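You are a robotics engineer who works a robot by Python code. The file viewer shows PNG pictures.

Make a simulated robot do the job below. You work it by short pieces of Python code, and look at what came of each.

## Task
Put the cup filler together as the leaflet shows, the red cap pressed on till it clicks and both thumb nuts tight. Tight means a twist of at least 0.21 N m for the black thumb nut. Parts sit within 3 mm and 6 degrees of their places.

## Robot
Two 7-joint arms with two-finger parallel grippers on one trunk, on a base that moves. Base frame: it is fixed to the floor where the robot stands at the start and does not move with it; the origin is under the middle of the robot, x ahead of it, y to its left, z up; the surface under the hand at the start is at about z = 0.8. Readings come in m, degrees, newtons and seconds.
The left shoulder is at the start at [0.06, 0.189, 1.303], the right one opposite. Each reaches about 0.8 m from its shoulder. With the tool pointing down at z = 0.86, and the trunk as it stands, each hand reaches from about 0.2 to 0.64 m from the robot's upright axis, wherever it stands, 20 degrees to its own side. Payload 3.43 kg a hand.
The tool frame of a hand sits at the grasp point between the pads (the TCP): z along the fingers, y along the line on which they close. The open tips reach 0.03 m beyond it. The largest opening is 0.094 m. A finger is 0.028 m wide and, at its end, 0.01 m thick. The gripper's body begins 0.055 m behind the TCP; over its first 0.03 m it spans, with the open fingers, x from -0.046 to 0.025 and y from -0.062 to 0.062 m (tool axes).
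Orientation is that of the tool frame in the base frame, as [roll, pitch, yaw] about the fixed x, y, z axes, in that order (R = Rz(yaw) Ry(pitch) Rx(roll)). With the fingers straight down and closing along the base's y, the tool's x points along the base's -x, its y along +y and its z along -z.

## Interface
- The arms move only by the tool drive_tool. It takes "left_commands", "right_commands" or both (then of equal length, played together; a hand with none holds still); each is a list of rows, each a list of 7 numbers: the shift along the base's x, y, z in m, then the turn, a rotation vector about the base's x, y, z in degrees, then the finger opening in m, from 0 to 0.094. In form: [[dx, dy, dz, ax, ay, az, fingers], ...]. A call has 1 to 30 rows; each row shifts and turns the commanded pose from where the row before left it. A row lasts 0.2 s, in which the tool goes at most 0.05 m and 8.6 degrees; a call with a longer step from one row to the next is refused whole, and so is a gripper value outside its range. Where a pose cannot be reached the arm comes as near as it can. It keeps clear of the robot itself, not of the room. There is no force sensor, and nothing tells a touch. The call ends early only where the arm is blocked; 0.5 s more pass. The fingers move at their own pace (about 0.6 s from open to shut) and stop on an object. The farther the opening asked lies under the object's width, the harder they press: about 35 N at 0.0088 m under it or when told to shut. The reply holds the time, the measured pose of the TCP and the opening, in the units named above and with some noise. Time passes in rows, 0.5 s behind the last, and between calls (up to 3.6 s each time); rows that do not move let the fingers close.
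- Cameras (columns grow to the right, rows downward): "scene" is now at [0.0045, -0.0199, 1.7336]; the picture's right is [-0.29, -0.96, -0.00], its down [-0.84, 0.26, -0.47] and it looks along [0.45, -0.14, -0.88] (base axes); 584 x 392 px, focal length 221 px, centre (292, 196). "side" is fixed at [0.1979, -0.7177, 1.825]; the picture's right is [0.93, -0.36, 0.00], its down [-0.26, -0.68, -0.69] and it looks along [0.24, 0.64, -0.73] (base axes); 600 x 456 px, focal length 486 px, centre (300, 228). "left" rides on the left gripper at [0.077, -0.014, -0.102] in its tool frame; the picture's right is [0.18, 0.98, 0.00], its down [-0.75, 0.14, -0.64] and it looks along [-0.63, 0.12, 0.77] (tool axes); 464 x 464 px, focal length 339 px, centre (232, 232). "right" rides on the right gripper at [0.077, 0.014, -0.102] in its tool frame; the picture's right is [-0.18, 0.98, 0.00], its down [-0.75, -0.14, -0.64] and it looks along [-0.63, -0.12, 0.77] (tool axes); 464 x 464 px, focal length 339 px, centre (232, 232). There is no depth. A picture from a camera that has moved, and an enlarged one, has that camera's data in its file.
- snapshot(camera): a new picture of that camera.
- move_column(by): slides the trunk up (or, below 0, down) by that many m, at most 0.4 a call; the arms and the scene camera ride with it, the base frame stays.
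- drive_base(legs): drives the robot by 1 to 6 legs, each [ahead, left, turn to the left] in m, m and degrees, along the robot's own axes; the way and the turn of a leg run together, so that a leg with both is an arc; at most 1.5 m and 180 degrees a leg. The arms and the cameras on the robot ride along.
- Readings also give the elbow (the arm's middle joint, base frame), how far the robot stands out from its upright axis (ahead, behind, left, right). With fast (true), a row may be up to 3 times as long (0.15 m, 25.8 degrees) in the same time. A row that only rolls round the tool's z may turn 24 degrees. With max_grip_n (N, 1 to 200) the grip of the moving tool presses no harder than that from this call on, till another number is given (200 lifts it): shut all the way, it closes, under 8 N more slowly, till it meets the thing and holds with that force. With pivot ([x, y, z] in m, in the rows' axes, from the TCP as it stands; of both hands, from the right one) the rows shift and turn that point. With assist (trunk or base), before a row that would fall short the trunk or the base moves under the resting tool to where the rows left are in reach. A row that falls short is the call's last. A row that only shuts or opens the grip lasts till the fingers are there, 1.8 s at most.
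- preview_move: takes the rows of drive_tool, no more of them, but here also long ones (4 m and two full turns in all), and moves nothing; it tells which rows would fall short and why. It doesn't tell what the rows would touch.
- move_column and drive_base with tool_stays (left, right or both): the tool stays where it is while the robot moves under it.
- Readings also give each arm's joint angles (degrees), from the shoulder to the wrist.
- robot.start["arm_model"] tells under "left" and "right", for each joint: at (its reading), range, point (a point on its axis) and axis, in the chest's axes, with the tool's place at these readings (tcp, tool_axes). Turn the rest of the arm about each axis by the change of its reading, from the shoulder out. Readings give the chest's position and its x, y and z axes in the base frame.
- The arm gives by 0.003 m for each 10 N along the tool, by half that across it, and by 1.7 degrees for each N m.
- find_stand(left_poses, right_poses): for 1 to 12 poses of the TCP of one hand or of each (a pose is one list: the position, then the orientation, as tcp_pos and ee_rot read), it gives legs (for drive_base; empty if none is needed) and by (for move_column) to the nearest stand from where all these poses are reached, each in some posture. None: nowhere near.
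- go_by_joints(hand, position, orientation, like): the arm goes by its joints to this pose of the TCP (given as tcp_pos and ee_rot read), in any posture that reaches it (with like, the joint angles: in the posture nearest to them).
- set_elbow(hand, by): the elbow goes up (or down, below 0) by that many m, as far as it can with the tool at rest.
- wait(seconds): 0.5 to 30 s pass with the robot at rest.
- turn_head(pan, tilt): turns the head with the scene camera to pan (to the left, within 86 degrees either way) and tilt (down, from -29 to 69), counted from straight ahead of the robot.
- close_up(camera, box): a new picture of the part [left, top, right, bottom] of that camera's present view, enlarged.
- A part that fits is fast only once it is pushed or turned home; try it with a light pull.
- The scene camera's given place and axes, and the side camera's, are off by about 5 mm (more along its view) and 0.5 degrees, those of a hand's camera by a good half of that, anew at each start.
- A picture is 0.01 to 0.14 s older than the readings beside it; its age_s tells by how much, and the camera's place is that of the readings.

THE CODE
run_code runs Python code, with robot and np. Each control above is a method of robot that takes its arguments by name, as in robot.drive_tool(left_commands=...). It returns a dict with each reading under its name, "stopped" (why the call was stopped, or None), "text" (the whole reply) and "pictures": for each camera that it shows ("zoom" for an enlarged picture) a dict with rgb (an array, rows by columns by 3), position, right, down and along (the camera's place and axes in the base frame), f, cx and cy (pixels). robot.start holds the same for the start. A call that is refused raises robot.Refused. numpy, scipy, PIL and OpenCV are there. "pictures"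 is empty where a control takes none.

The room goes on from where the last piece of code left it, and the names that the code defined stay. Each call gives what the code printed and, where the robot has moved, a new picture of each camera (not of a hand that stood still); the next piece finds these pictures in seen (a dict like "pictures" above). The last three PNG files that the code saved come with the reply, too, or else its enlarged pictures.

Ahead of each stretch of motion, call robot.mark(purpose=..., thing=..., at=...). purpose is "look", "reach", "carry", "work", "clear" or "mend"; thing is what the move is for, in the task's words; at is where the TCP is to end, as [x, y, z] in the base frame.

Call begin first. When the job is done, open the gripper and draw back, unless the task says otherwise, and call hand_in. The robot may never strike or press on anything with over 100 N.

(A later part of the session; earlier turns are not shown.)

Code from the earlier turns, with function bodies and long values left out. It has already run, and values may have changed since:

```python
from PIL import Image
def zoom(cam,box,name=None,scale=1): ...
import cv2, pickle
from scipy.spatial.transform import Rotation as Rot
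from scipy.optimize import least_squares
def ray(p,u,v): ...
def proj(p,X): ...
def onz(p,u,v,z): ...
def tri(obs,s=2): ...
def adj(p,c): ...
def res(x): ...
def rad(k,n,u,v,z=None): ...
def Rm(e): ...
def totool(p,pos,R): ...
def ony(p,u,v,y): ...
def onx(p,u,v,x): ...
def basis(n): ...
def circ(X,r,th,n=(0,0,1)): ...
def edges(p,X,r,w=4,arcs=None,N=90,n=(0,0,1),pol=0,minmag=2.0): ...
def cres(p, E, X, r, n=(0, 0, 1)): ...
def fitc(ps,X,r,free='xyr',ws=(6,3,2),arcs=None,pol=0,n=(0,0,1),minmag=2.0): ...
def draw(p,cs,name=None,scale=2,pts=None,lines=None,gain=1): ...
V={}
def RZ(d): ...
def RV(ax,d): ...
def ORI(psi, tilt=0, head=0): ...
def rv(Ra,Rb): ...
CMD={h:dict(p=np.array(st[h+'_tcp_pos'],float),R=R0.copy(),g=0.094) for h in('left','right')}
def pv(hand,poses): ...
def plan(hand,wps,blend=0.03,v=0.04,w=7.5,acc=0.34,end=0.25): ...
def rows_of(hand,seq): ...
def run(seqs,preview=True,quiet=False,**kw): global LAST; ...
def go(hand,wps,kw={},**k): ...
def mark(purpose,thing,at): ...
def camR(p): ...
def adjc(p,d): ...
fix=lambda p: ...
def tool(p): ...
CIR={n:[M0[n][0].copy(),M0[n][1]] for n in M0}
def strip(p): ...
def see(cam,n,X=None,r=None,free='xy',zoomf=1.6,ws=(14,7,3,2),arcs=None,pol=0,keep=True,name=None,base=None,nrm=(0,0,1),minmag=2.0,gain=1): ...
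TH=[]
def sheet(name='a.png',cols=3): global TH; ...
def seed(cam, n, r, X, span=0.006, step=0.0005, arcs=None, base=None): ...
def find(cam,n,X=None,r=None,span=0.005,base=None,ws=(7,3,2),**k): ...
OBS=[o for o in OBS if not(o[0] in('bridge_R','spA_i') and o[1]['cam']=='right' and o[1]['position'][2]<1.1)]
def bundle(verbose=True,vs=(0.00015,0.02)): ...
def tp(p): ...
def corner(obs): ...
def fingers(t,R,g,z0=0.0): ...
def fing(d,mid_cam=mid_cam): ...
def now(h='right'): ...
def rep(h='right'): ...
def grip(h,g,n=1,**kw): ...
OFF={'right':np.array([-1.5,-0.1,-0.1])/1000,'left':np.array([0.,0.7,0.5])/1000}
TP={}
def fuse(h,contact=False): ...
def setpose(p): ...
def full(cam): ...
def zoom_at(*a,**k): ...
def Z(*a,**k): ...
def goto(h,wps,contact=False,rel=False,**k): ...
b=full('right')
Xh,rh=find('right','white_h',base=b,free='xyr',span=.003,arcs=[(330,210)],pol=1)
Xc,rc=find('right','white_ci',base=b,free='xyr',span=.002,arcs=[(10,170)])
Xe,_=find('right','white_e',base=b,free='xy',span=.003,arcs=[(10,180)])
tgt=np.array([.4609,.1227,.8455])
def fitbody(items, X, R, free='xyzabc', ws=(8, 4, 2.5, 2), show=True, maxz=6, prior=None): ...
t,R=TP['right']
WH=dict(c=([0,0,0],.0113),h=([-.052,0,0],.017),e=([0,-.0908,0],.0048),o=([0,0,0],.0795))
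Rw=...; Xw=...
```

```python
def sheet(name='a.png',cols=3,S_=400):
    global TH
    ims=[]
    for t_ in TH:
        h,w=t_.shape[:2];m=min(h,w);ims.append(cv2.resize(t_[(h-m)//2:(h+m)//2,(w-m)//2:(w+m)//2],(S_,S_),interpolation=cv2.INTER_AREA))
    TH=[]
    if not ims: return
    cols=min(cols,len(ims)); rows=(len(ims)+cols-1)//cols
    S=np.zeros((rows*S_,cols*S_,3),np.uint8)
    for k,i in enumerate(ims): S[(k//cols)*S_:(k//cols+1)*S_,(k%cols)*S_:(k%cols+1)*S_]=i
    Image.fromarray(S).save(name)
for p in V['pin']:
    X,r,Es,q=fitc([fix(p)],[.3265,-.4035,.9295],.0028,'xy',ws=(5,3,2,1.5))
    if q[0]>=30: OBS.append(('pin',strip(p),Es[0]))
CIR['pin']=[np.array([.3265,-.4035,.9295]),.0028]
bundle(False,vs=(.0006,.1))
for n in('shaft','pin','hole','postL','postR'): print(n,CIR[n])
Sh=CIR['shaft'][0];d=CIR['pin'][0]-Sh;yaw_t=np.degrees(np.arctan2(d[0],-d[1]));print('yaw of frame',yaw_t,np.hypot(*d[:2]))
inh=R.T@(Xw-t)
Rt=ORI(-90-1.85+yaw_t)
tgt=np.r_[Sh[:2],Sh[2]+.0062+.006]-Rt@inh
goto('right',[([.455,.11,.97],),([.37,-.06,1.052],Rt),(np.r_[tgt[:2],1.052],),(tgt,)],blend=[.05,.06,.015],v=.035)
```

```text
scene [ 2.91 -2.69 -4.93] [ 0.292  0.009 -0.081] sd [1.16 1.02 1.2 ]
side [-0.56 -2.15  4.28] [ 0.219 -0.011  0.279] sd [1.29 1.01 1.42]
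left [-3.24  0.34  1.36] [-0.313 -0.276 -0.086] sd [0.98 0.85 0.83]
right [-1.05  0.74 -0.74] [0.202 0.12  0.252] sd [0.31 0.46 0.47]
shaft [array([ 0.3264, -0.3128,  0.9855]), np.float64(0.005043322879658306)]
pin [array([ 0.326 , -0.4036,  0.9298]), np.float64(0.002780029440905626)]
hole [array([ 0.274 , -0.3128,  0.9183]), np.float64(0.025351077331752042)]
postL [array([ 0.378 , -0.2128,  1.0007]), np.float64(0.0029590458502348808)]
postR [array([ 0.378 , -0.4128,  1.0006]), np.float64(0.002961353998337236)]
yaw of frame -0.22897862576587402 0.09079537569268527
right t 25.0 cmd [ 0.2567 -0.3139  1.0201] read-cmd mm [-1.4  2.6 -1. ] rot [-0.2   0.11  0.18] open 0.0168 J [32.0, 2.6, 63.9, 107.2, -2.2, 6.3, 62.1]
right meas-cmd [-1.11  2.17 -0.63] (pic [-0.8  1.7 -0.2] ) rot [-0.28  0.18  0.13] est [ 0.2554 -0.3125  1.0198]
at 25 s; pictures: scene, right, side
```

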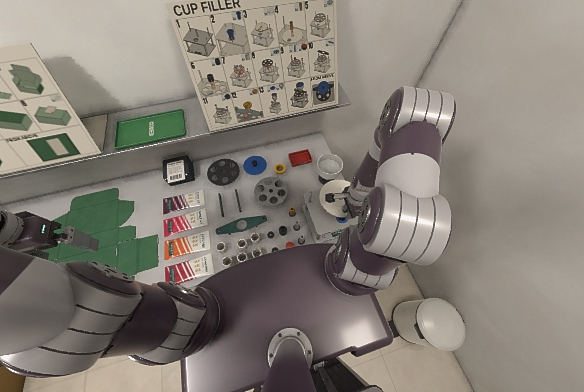

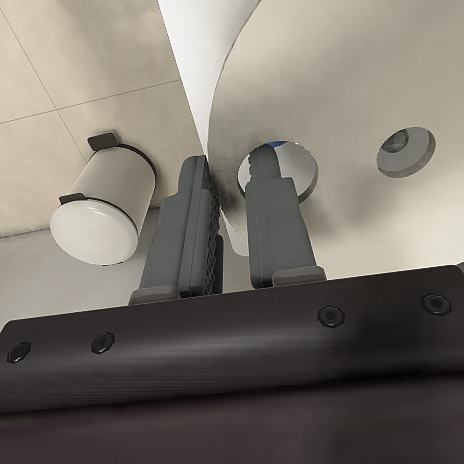

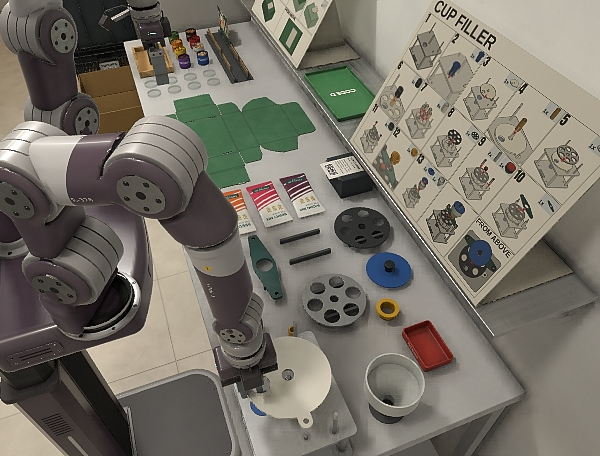

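```python
t,R=TP['right']
Xw,Rw=fitbody([('right',)+WH['c']+([(0,180)],),('right',)+WH['h']+([(20,110)],),('right',)+WH['o']+([(110,175)],),('right',[0,0,-.0062],.0113,[(200,280)])],t+R@inh,np.eye(3),ws=(12,6,3,2),maxz=3,show=False)
Xs,_=find('right','shaft',free='xy',span=.002,keep=False,arcs=[(180,340)])
print('off',(Xw-Xs)*1000,'in tool',R.T@(Xw-t)*1000)
Xw2,Rw2=fitbody([('side',)+WH['c']+([(170,350)],),('side',)+WH['e']+([(160,360)],),('side',)+WH['o']+([(340,100)],)],Xw,Rw,ws=(8,4,2),free='xyc',show=False)
print('side off',(Xw2-Sh)*1000)
if np.linalg.norm((Xw-Xs)[:2])<.0025:
    goto('right',[(t+np.r_[(Sh-Xw2)[:2]*.5+(Xs-Xw)[:2]*.5,.9385-Xw[2]],)],rel=True,v=.018)
    Xw2,Rw2=fitbody([('side',)+WH['c']+([(170,350)],),('side',)+WH['e']+([(160,360)],),('side',)+WH['o']+([(340,100)],)],np.r_[Sh[:2],.9385],Rw2,ws=(8,4,2),free='xyzc',show=False)
    print('centre',(Xw2-Sh)*1000,'ear',(Xw2+Rw2@WH['e'][0]-CIR['pin'][0])*1000)
    draw(fix(Z('side',[265,385,345,446],'t')),[(CIR['pin'][0],.0028),(Xw2+Rw2@WH['e'][0],.0048),(Xw2,.0113),(Sh,.005)],'b.png')
sheet()
```

```text
pose [ 0.3264 -0.3124  0.9974] rot [-0.54  0.3  -0.26] change [-0.14 -0.22  0.04 -0.54  0.3  -0.26] [(52, 61), (21, 30), (8, 14), (17, 18)]
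shaft right [ 0.3255 -0.3124  0.9855] d 10.09 off [-0.08  0.02  0.  ] (4, 0.86) 10
    from expected [-0.88  0.42  0.  ]
off [ 0.9013  0.0018 11.8798] in tool [ 2.6267 71.0529 22.1924]
pose [ 0.3257 -0.3138  0.9974] rot [-0.54  0.3  -0.14] change [-0.77 -1.38  0.    0.    0.    0.11] [(60, 60), (37, 67), (16, 38)]
side off [-0.7512 -0.9582 11.8798]
right t 26.6 cmd [ 0.2567 -0.3134  0.9612] read-cmd mm [-1.5  0.7  0.1] rot [-0.19  0.21  0.18] open 0.0168 J [32.0, 5.3, 81.1, 89.1, -3.0, 4.4, 62.9]
right meas-cmd [-1.68  0.93 -0.84] (pic [-1.9  1.1 -1.8] ) rot [-0.24  0.16  0.11] est [ 0.2551 -0.3124  0.9607]
pose [ 0.325  -0.3155  0.9433] rot [-0.54  0.3  -0.11] change [-1.41 -2.63  4.76  0.    0.    0.04] [(58, 60), (67, 67), (38, 38)]
centre [ -1.41    -2.6308 -42.291 ] ear [-1.213  -2.632  14.3573]
at 27 s; pictures: scene, right, side, b.png, a.png
```

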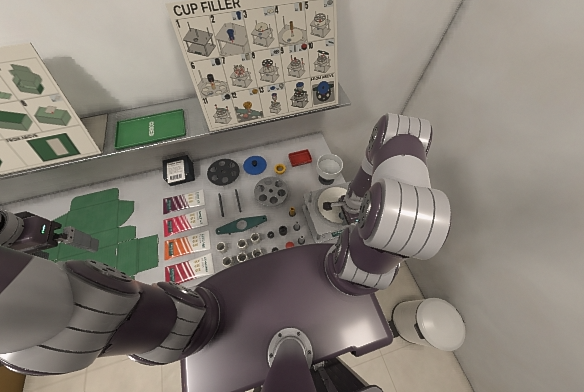

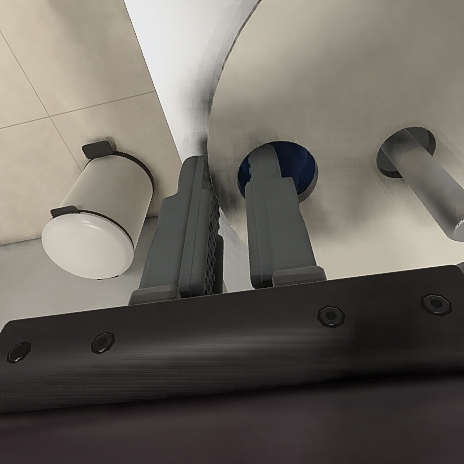

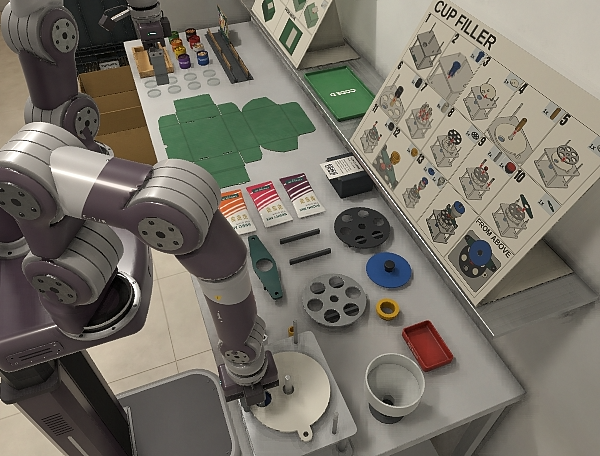

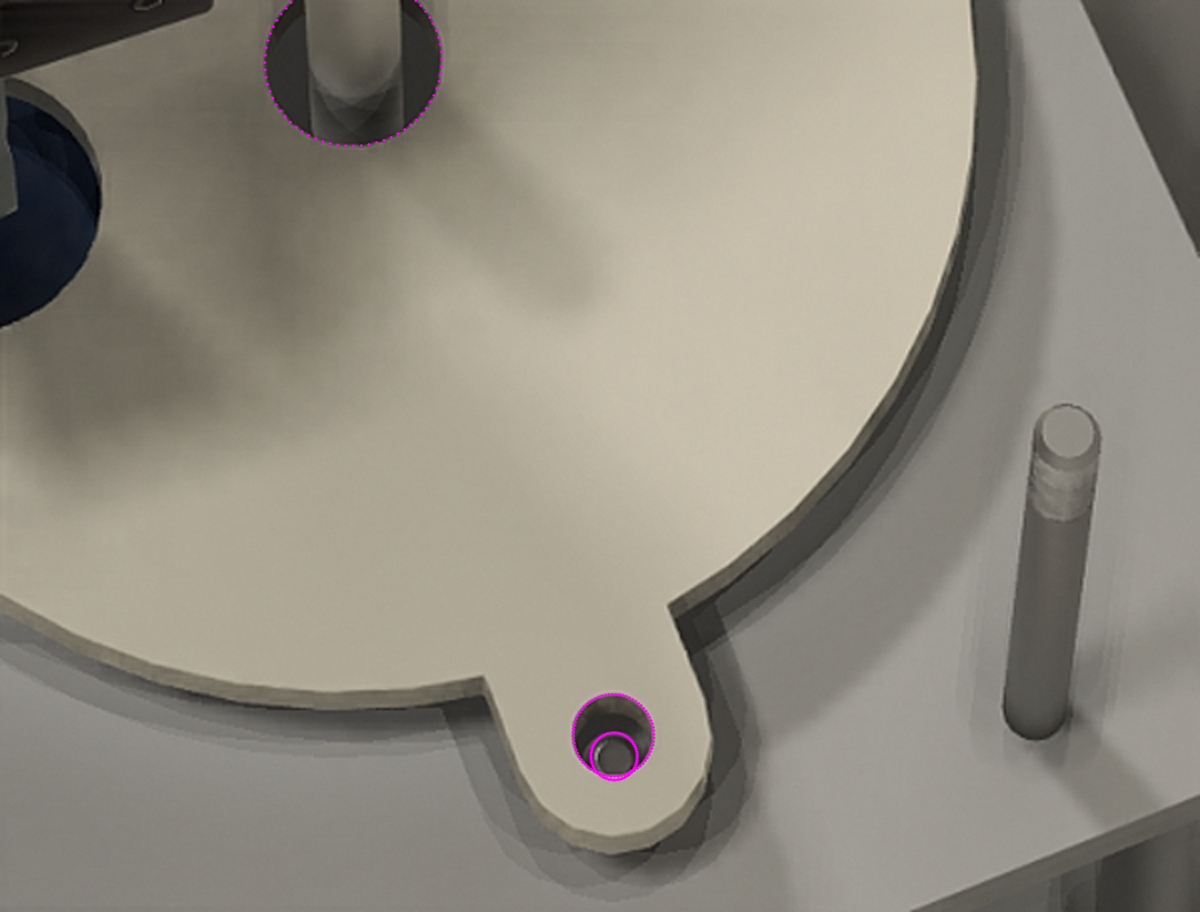

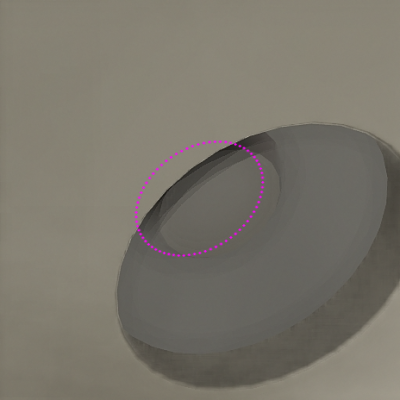

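```python
t,R=TP['right']
tgt=np.r_[t[:2]+[.0005,.0005],.9486]
mark('carry','white disc',tgt)
goto('right',[(tgt,)],rel=True,v=.008)
t,R=TP['right']
Xw,Rw=fitbody([('right',)+WH['c']+([(0,180)],),('right',)+WH['h']+([(20,110)],),('right',)+WH['o']+([(110,175)],)],t+R@inh,Rw,ws=(12,6,3,2),maxz=3,show=False,free='xyzc')
print('in tool',R.T@(Xw-t)*1000)
Xw2,Rw2=fitbody([('side',)+WH['c']+([(170,350)],),('side',)+WH['e']+([(160,360)],)],Xw,Rw,ws=(8,4,2),free='xyc',show=False)
print('centre',(Xw2-Sh)*1000,'ear',(Xw2+Rw2@WH['e'][0]-CIR['pin'][0])*1000)
draw(fix(Z('side',[255,375,345,446],'t')),[(CIR['pin'][0],.0028),(np.r_[Sh[:2],Xw[2]],.0113),(Sh,.005)],'b.png')
```

```text
right t 27.6 cmd [ 0.2572 -0.3129  0.9491] read-cmd mm [-0.3  1.9  0.8] rot [-0.2   0.11  0.08] open 0.0168 J [31.8, 7.9, 82.2, 86.4, -3.7, 3.5, 63.9]
right meas-cmd [0.15 1.2  0.62] (pic [0.5 0.5 0.5] ) rot [-0.27  0.15 -0.02] est [ 0.2564 -0.3118  0.9492]
pose [ 0.3273 -0.3117  0.9271] rot [-0.54  0.3  -0.28] change [-0.27 -0.14  0.26  0.    0.   -0.03] [(57, 61), (30, 30), (15, 16)]
in tool [ 2.7053 70.9282 21.972 ]
pose [ 0.3268 -0.3139  0.9271] rot [-0.54  0.3  -0.28] change [-0.49 -2.22  0.    0.    0.   -0.  ] [(35, 60), (67, 67)]
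centre [  0.4447  -1.1003 -58.4646] ear [ 0.3584 -1.1005 -1.8163]
at 28 s; pictures: scene, right, side, b.png
```

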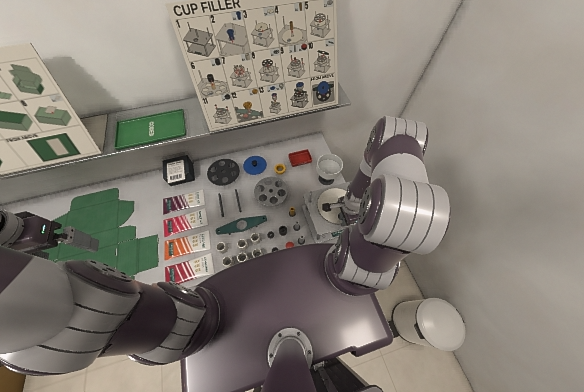

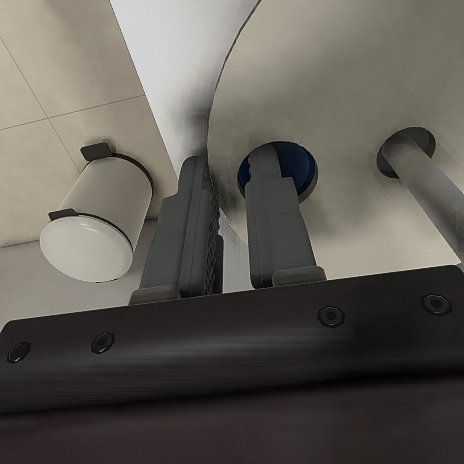

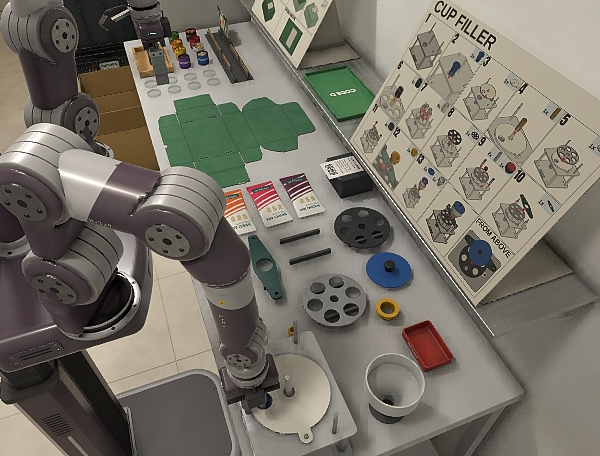

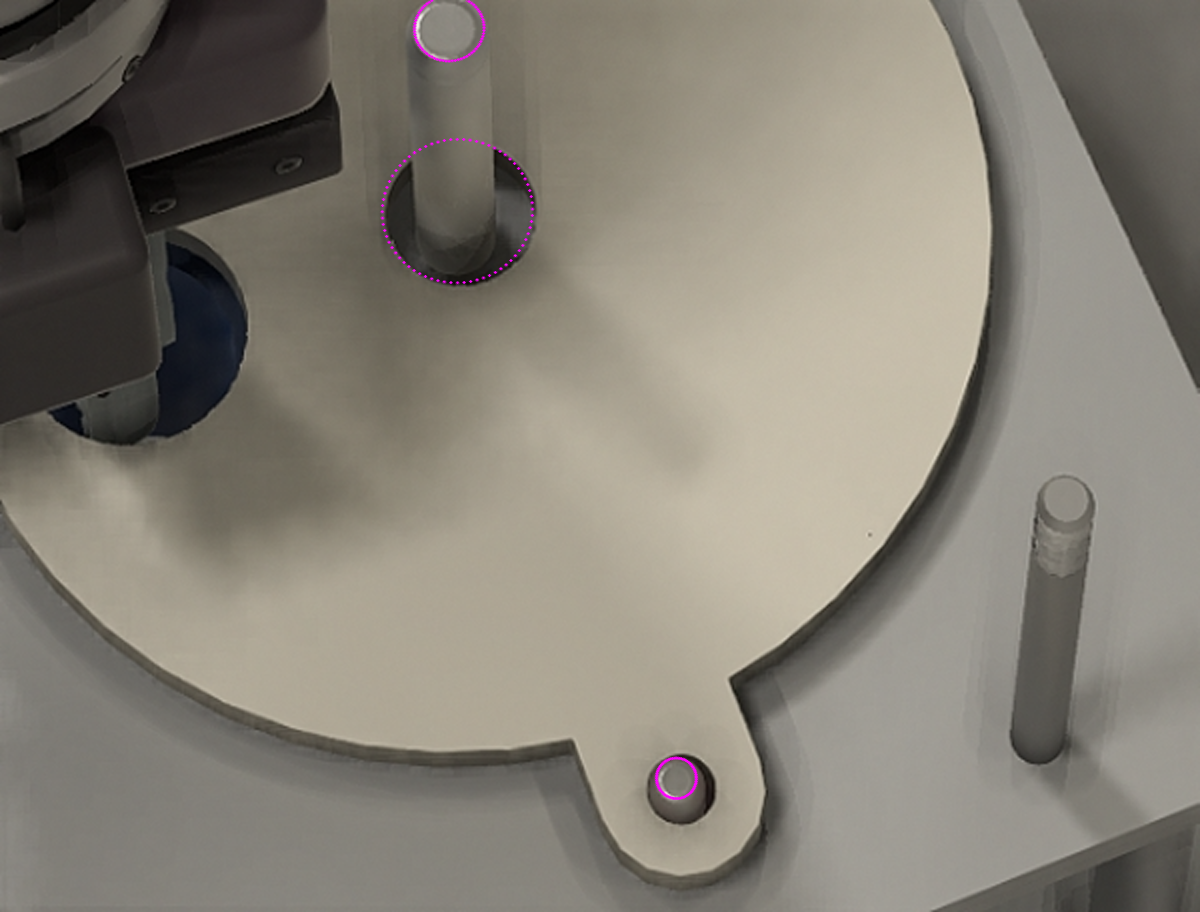

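```python
c=CMD['right'];p1=c['p']+[-.0006,0,-.0004]
mark('clear','white disc',[.256,-.312,.99])
run({'right':[(p1,c['R'],0.0),(p1,c['R'],0.0),(p1,c['R'],0.0245)]},preview=False)
Br=CIR['brass_i'][0];print(Br)
mark('reach','brass sleeve',Br+[0,0,.014])
goto('right',[([.2555,-.312,.99],None,.0245),([.28,-.15,.99],ORI(-90),.034),(np.r_[Br[:2],.965],),(np.r_[Br[:2],.896],)],blend=[.025,.05,.03],v=.035)
b=full('right')
Xb,_=find('right','brass_i',base=b,free='xyr',span=.003)
find('right','t',Xb,.0095,base=b,free='r',span=.0004,keep=False)
Xw2,Rw2=fitbody([('side',)+WH['c']+([(170,350)],),('side',)+WH['e']+([(160,360)],),('side',)+WH['h']+([(170,350)],)],np.r_[Sh[:2],.9245],np.eye(3),ws=(8,4,2),free='xyc',show=False)
Xs,_=find('side','shaft',span=.002,keep=False,ws=(3,2))
print('disc - shaft',(Xw2-Xs)*1000)
sheet()
```

```text
right t 28.5 cmd [ 0.2566 -0.3129  0.9487] read-cmd mm [-0.1  1.8  0.1] rot [-0.19  0.21  0.18] open 0.0246 J [31.9, 8.0, 82.3, 86.2, -3.9, 3.5, 64.1]
[ 0.3961 -0.1429  0.8528]
right t 31.6 cmd [ 0.3971 -0.144   0.8961] read-cmd mm [ 0.1  0.8 -0.4] rot [-0.2  0.2 -0.1] open 0.034 J [-7.8, 36.2, 67.9, 61.6, -0.4, 14.3, 98.3]
right meas-cmd [0.51 1.02 0.12] (pic [0.9 1.2 0.7] ) rot [-0.27  0.17 -0.12] est [ 0.3967 -0.1429  0.8961]
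brass_i right [ 0.3966 -0.1425  0.8528] d 13.97 off [-0.09  0.14  0.  ] (84, 0.09) 88
    from expected [0.51 0.34 0.  ]
t right [ 0.3962 -0.1429  0.8528] d 18.97 off [0. 0. 0.] (7, 1.03) 32
    from expected [-0.4 -0.4  0. ]
pose [ 0.3269 -0.3131  0.9245] rot [ 0.    0.   -0.16] change [ 0.5  -0.23  0.    0.    0.   -0.16] [(60, 60), (67, 67), (60, 60)]
shaft side [ 0.3265 -0.3132  0.9855] d 10.09 off [0.07 0.03 0.  ] (51, 0.39) 80
    from expected [ 0.07 -0.37  0.  ]
disc - shaft [  0.4337   0.1369 -61.0492]
at 32 s; pictures: scene, right, side, a.png
```

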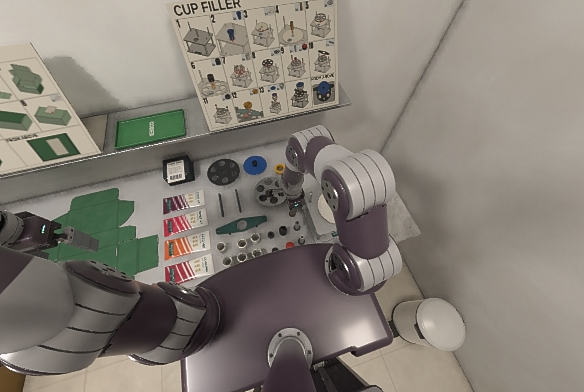

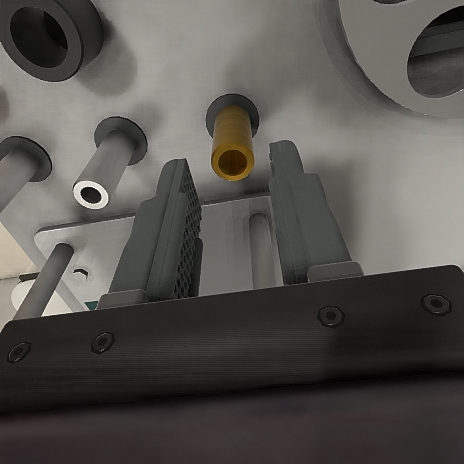

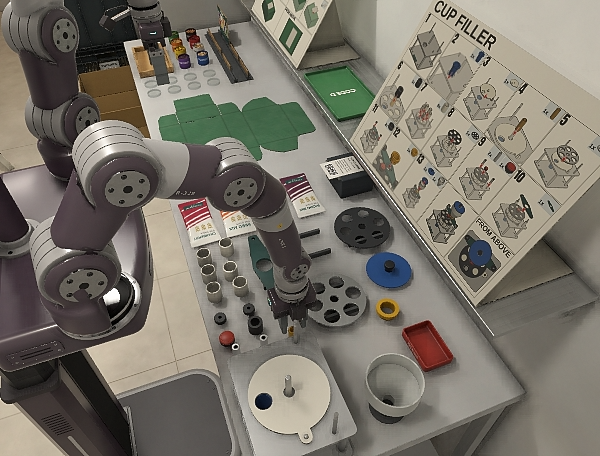

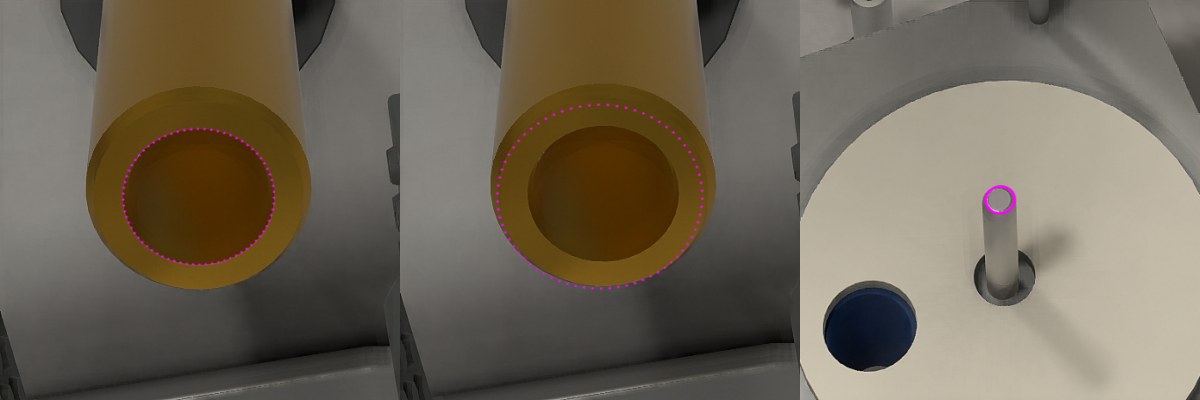

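```python
OFF['right']=np.array([0.1,1.1,0.1])/1000
WC=Xw2.copy();WC[:2]=Sh[:2]+(Xw2-Xs)[:2]
tgt=np.r_[Xb[:2],.8668]
mark('reach','brass sleeve',tgt)
goto('right',[(tgt,)],rel=True,v=.016)
grip('right',0.0,max_grip_n=25)
mark('carry','brass sleeve',[Sh[0],Sh[1],.985])
goto('right',[(tgt+[0,0,.12],),([.33,-.19,1.075],),(np.r_[Sh[:2],1.075],),(np.r_[Sh[:2],1.060],)],blend=[.04,.04,.01],v=.035,acc=.2)
t,R=TP['right'];b=full('right')
Xb,_=find('right','t',t+R@[0,0,.014],.00697,base=b,free='xyz',span=.003,keep=False);print('in tool',R.T@(Xb-t)*1000)
Xc,_=find('right','t',WC,.01127,base=b,free='xy',span=.003,keep=False,arcs=[(20,160)])
Xbb,_=find('right','t',Xb-[0,0,.0505],.0104,base=b,free='xy',span=.003,keep=False,arcs=[(10,170)])
sheet()
draw(fix(Z('right',[170,30,300,160],'t')),[(Xbb,.0104),(Xc,.01127),(Sh+np.r_[(Xc-WC)[:2],0],.006)],'b.png')
draw(fix(Z('side',[255,340,335,401],'t')),[(Xbb,.0104),(WC,.01127),(Sh,.005)],'c.png')
```

```text
right t 33.0 cmd [ 0.3969 -0.1436  0.8668] read-cmd mm [-0.5  3.3 -0.7] rot [-0.2  0.1 -0.1] open 0.034 J [-8.1, 43.3, 66.9, 57.1, -0.5, 12.7, 98.6]
right meas-cmd [-0.56  2.52 -0.88] (pic [-0.6  1.7 -1. ] ) rot [-0.22  0.15 -0.15] est [ 0.3967 -0.1419  0.8665]
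right t 34.6 cmd [ 0.3969 -0.1436  0.8668] read-cmd mm [-0.9  2.8 -0.3] rot [ 0.3  0.1 -0.1] open 0.0203 J [-7.7, 42.5, 69.0, 55.2, 1.2, 13.3, 96.7]
right t 37.8 cmd [ 0.3265 -0.3144  1.0602] read-cmd mm [-2.1  0.8  1.1] rot [ 0.  -0.2 -0. ] open 0.0203 J [25.4, 0.4, 63.0, 94.7, -0.1, 21.8, 64.8]
right meas-cmd [-1.91  0.31  0.39] (pic [-1.7 -0.2 -0.3] ) rot [-0.11 -0.13 -0.08] est [ 0.3256 -0.3134  1.0603]
t right [ 0.3256 -0.314   1.0471] d 13.94 off [0.19 0.44 0.84] (78, 0.13) 86
    from expected [-0.01 -0.56  0.84]
in tool [-0.5565 -0.004  13.1563]
t right [ 0.3286 -0.311   0.9245] d 22.54 off [ 0.01 -0.08  0.  ] (32, 0.15) 36
    from expected [1.81 1.72 0.  ]
t right [ 0.3256 -0.3144  0.9966] d 20.8 off [0.2  0.19 0.  ] (29, 0.31) 39
    from expected [-0.   -0.41  0.  ]
at 38 s; pictures: scene, right, side, a.png, b.png, c.png
```

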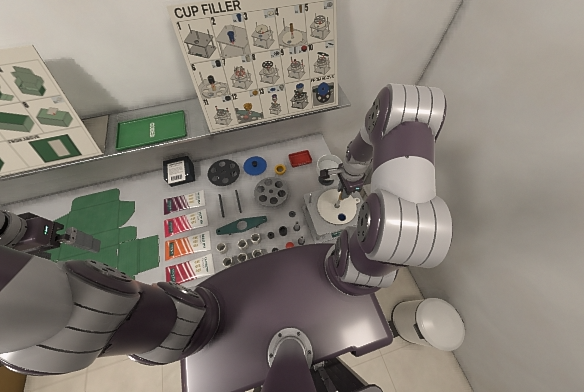

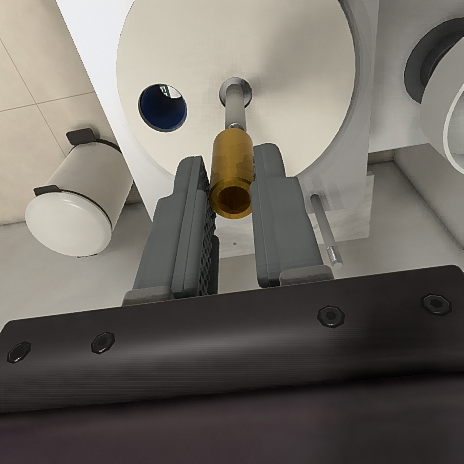

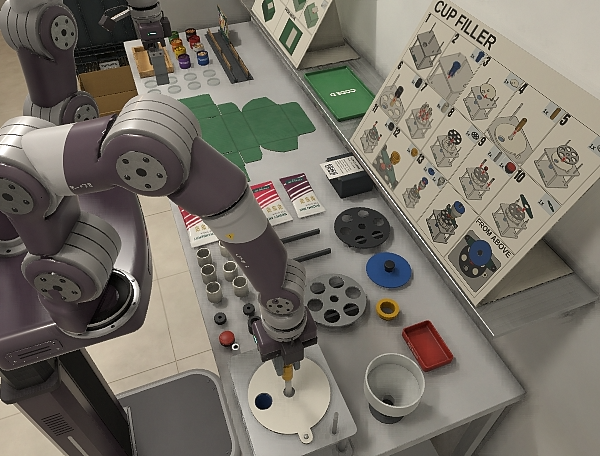

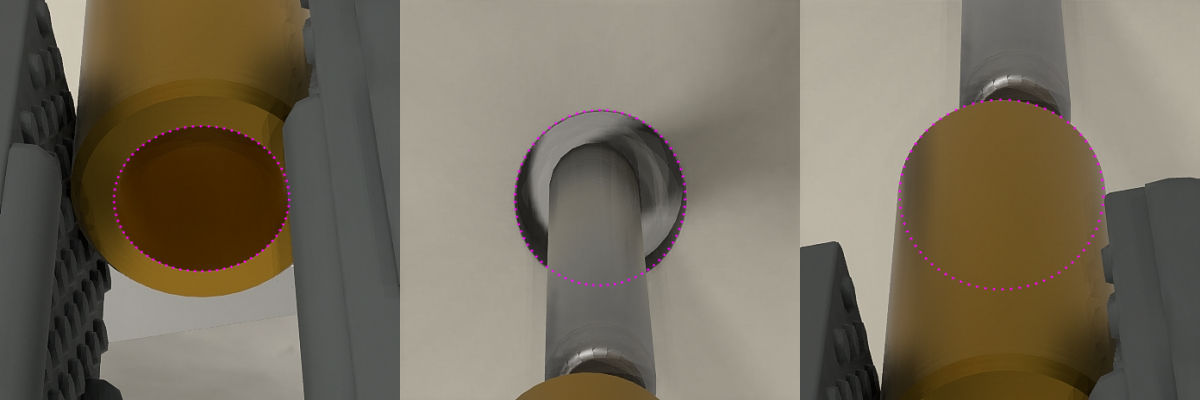

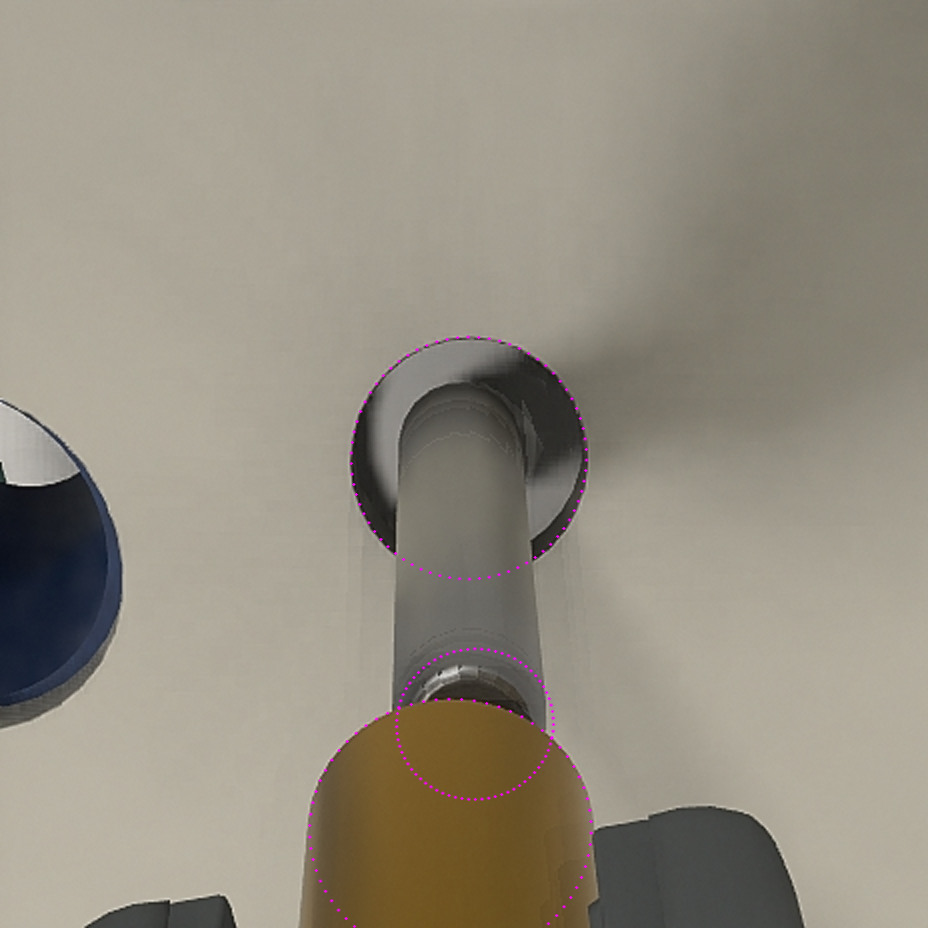

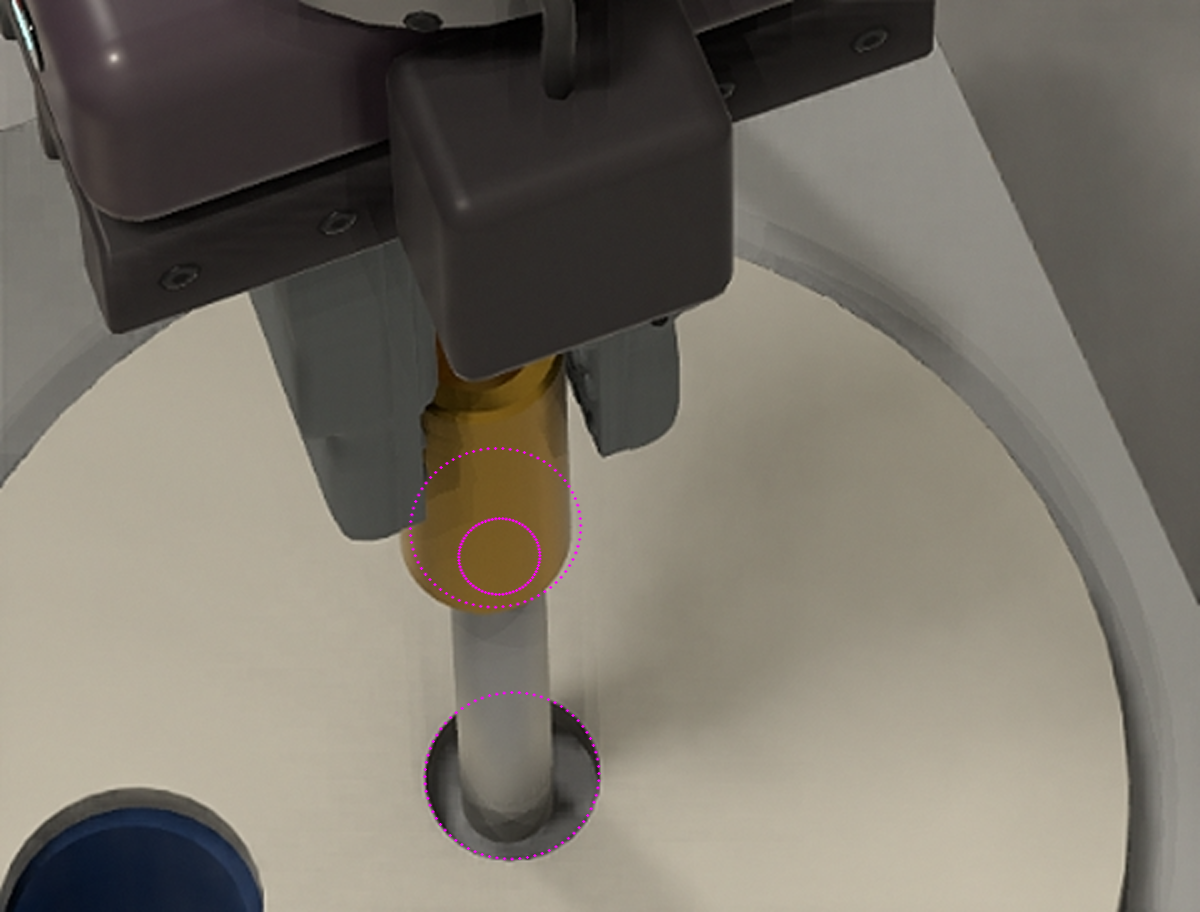

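```python
def shift(h,d,contact=False,**k):
    k.setdefault('v',.012)
    go(h,[(CMD[h]['p']+np.array(d)/1000,)],**k); return fuse(h,contact)
def q_find(*a,**k):
    import io,contextlib
    f=io.StringIO()
    with contextlib.redirect_stdout(f): r=find(*a,**k)
    print(f.getvalue().split('\n')[0]); return r
def sleeve_off():
    t,R=TP['right'];b=full('right')
    Xc,_=q_find('right','t',WC,.01127,base=b,free='xy',span=.004,keep=False,arcs=[(20,160)])
    Xbb,_=q_find('right','t',t+R@[-.0009,0,.0637],.0104,base=b,free='xy',span=.002,keep=False,arcs=[(10,170)])
    o=(Xbb-(Xc+Sh-WC))*1000;print('sleeve - shaft',o[:2]);return o
shift('right',[2.3,2.8,-8])
o=sleeve_off();sheet()
```

```text
right t 38.7 cmd [ 0.3288 -0.3116  1.0522] read-cmd mm [-1.2  0.6  1.3] rot [ 0.  -0.2 -0. ] open 0.0203 J [24.5, 1.8, 63.6, 93.7, 0.0, 20.7, 65.6]
right meas-cmd [-1.44  0.52  0.91] (pic [-1.7  0.5  0.5] ) rot [-0.13 -0.15 -0.06] est [ 0.3278 -0.3107  1.0526]
t right [ 0.328  -0.3119  0.9245] d 22.54 off [-0.07  0.    0.  ] (31, 0.16) 36
t right [ 0.3278 -0.3117  0.9889] d 20.8 off [-0.1  -0.03  0.  ] (26, 0.39) 40
sleeve - shaft [0.2662 0.3284]
at 39 s; pictures: scene, right, side, a.png
```

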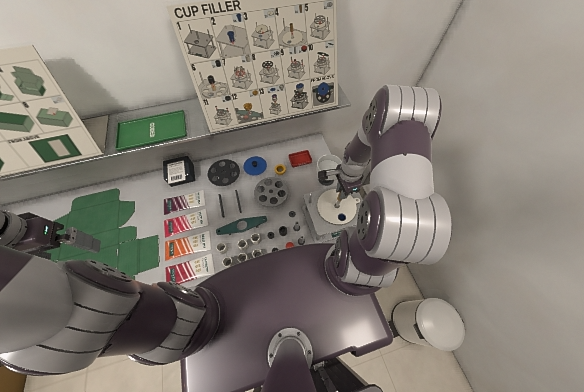

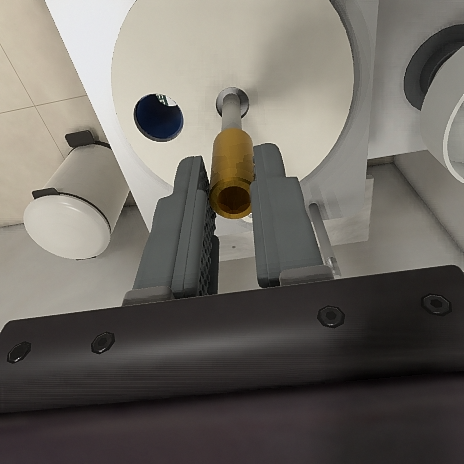

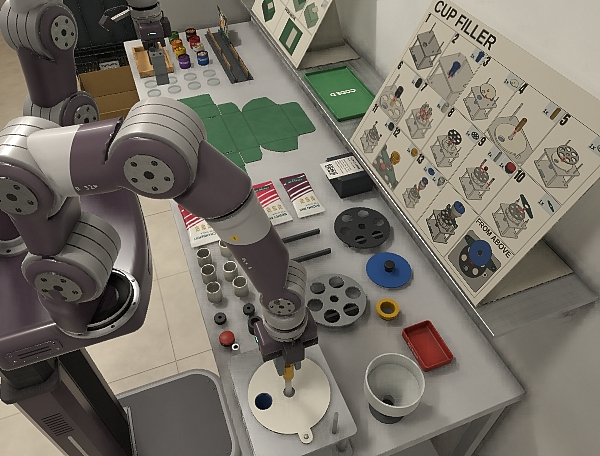

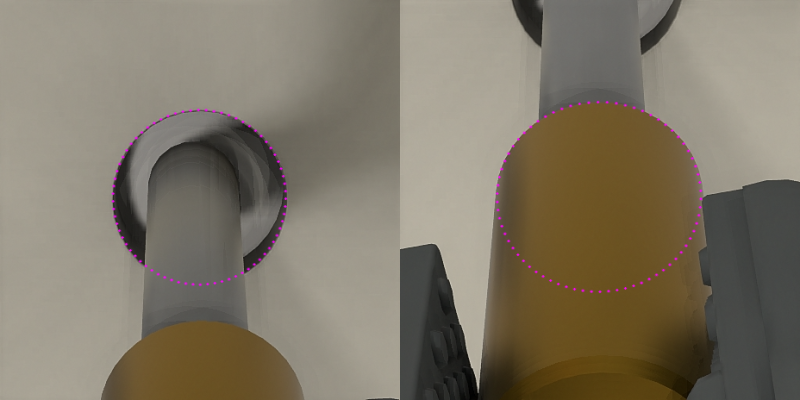

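```python
shift('right',[-.1,-.2,-69],v=.014)
t,R=TP['right'];b=full('right')
Xb,_=q_find('right','t',t+R@[0,0,.013],.00697,base=b,free='xyz',span=.003,keep=False,arcs=[(350,190)]);print('in tool',R.T@(Xb-t)*1000)
Xs,_=q_find('right','shaft',base=b,free='xyz',span=.003,keep=False);print('sleeve top - shaft top',(Xb-Xs)*1000)
sheet()
Z('right',[160,90,310,240],'t','b.png',1.5)
```

```text
right t 40.6 cmd [ 0.3287 -0.3118  0.9832] read-cmd mm [-1.7  1.9 -0.1] rot [-0.  -0.1 -0. ] open 0.0203 J [24.5, 14.4, 67.9, 85.3, -0.2, 12.3, 65.8]
right meas-cmd [-1.74  0.86  0.52] (pic [-1.8 -0.1  1.1] ) rot [-0.13 -0.09 -0.05] est [ 0.3274 -0.3109  0.9836]
t right [ 0.327  -0.3155  0.9688] d 13.94 off [-0.25 -1.6  -1.72] (14, 0.67) 25
in tool [-4.5934 -0.4524 14.7302]
shaft right [ 0.3264 -0.3139  0.9832] d 10.09 off [-0.16 -2.02 -2.37] (31, 0.63) 56
sleeve top - shaft top [  0.5476  -1.5986 -14.3341]
at 41 s; pictures: scene, right, side, a.png, b.png
```

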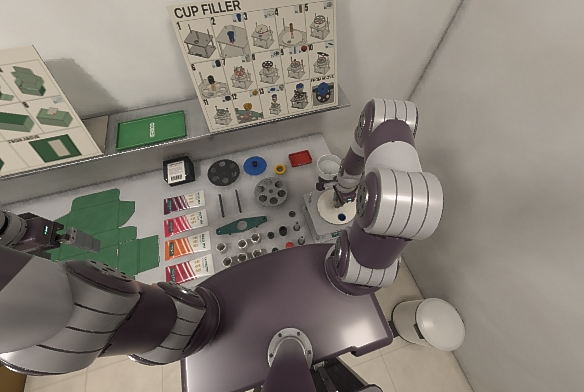

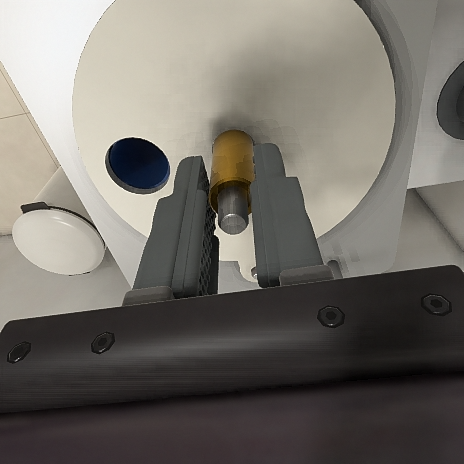

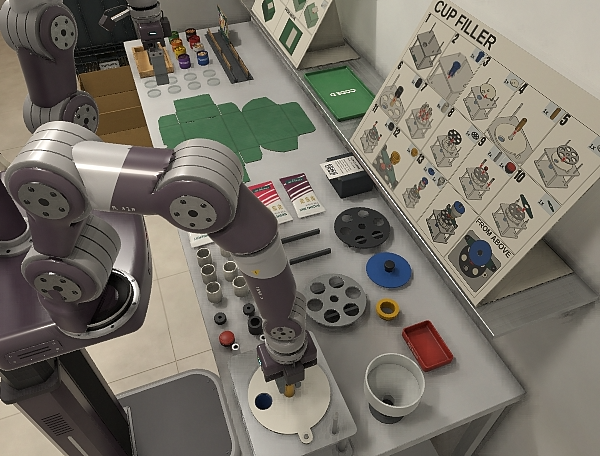

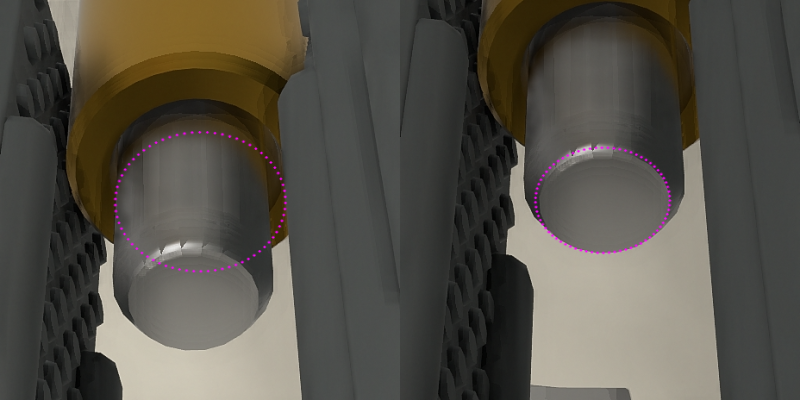

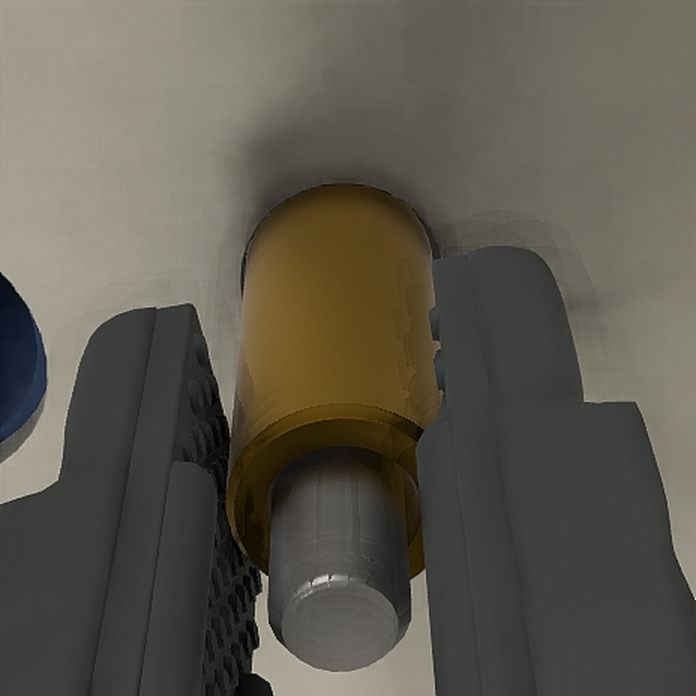

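```python
mark('clear','brass sleeve',[.327,-.312,1.05])
grip('right',.032)
Gc=CIR['grey_ci'][0];print(Gc,[CIR['grey_h%d'%i][0] for i in(0,3)])
mark('reach','grey disc',Gc+[0,0,.0245])
goto('right',[([.3274,-.311,1.055],None,.032),([.44,-.16,1.055],None,.07),(np.r_[Gc[:2],.94],None,.09),(np.r_[Gc[:2],.876],)],blend=[.025,.05,.04])
GR=[('right',[0,0,0],.01125,[(0,180)])]+[('right',.052*np.array([np.cos(a),np.sin(a),0]),.0198,[(10,170)]) for a in np.radians([60,120,240,300])]
Xg,Rg=fitbody(GR,Gc,np.eye(3),free='xyzc',ws=(20,10,5,3,2),maxz=3)
q_find('right','t',Xg-[0,0,.005],.01125,free='z',span=.0004,arcs=[(240,300)],keep=False,ws=(14,6,3))
sheet()
```

```text
right t 41.2 cmd [ 0.3287 -0.3118  0.9832] read-cmd mm [-0.1  1.2 -0.1] rot [-0.  -0.1 -0. ] open 0.0322 J [24.5, 14.4, 67.8, 85.3, -0.4, 12.4, 66.0]
[ 0.531  -0.0779  0.8217] [array([ 0.5829, -0.078 ,  0.8216]), array([ 0.479 , -0.0779,  0.8216])]
right t 44.7 cmd [ 0.5321 -0.0788  0.8757] read-cmd mm [-1.2  3.1 -0.9] rot [-0.2  0.2 -0. ] open 0.0896 J [-13.4, 71.9, 34.2, 37.4, -0.3, 36.8, 103.7]
right meas-cmd [-1.69  2.61 -0.64] (pic [-2.2  2.1 -0.4] ) rot [-0.28  0.22 -0.01] est [ 0.5307 -0.0771  0.8756]
pose [ 0.532  -0.0771  0.8228] rot [ 0.    0.   -0.08] change [ 1.02  0.8   1.16  0.    0.   -0.08] [(43, 60), (19, 25), (31, 49), (50, 53), (50, 51)]
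t right [ 0.5316 -0.0775  0.8176] d 22.5 off [ 0.    0.   -0.19] (6, 0.91) 15
at 45 s; pictures: scene, right, side, a.png
```

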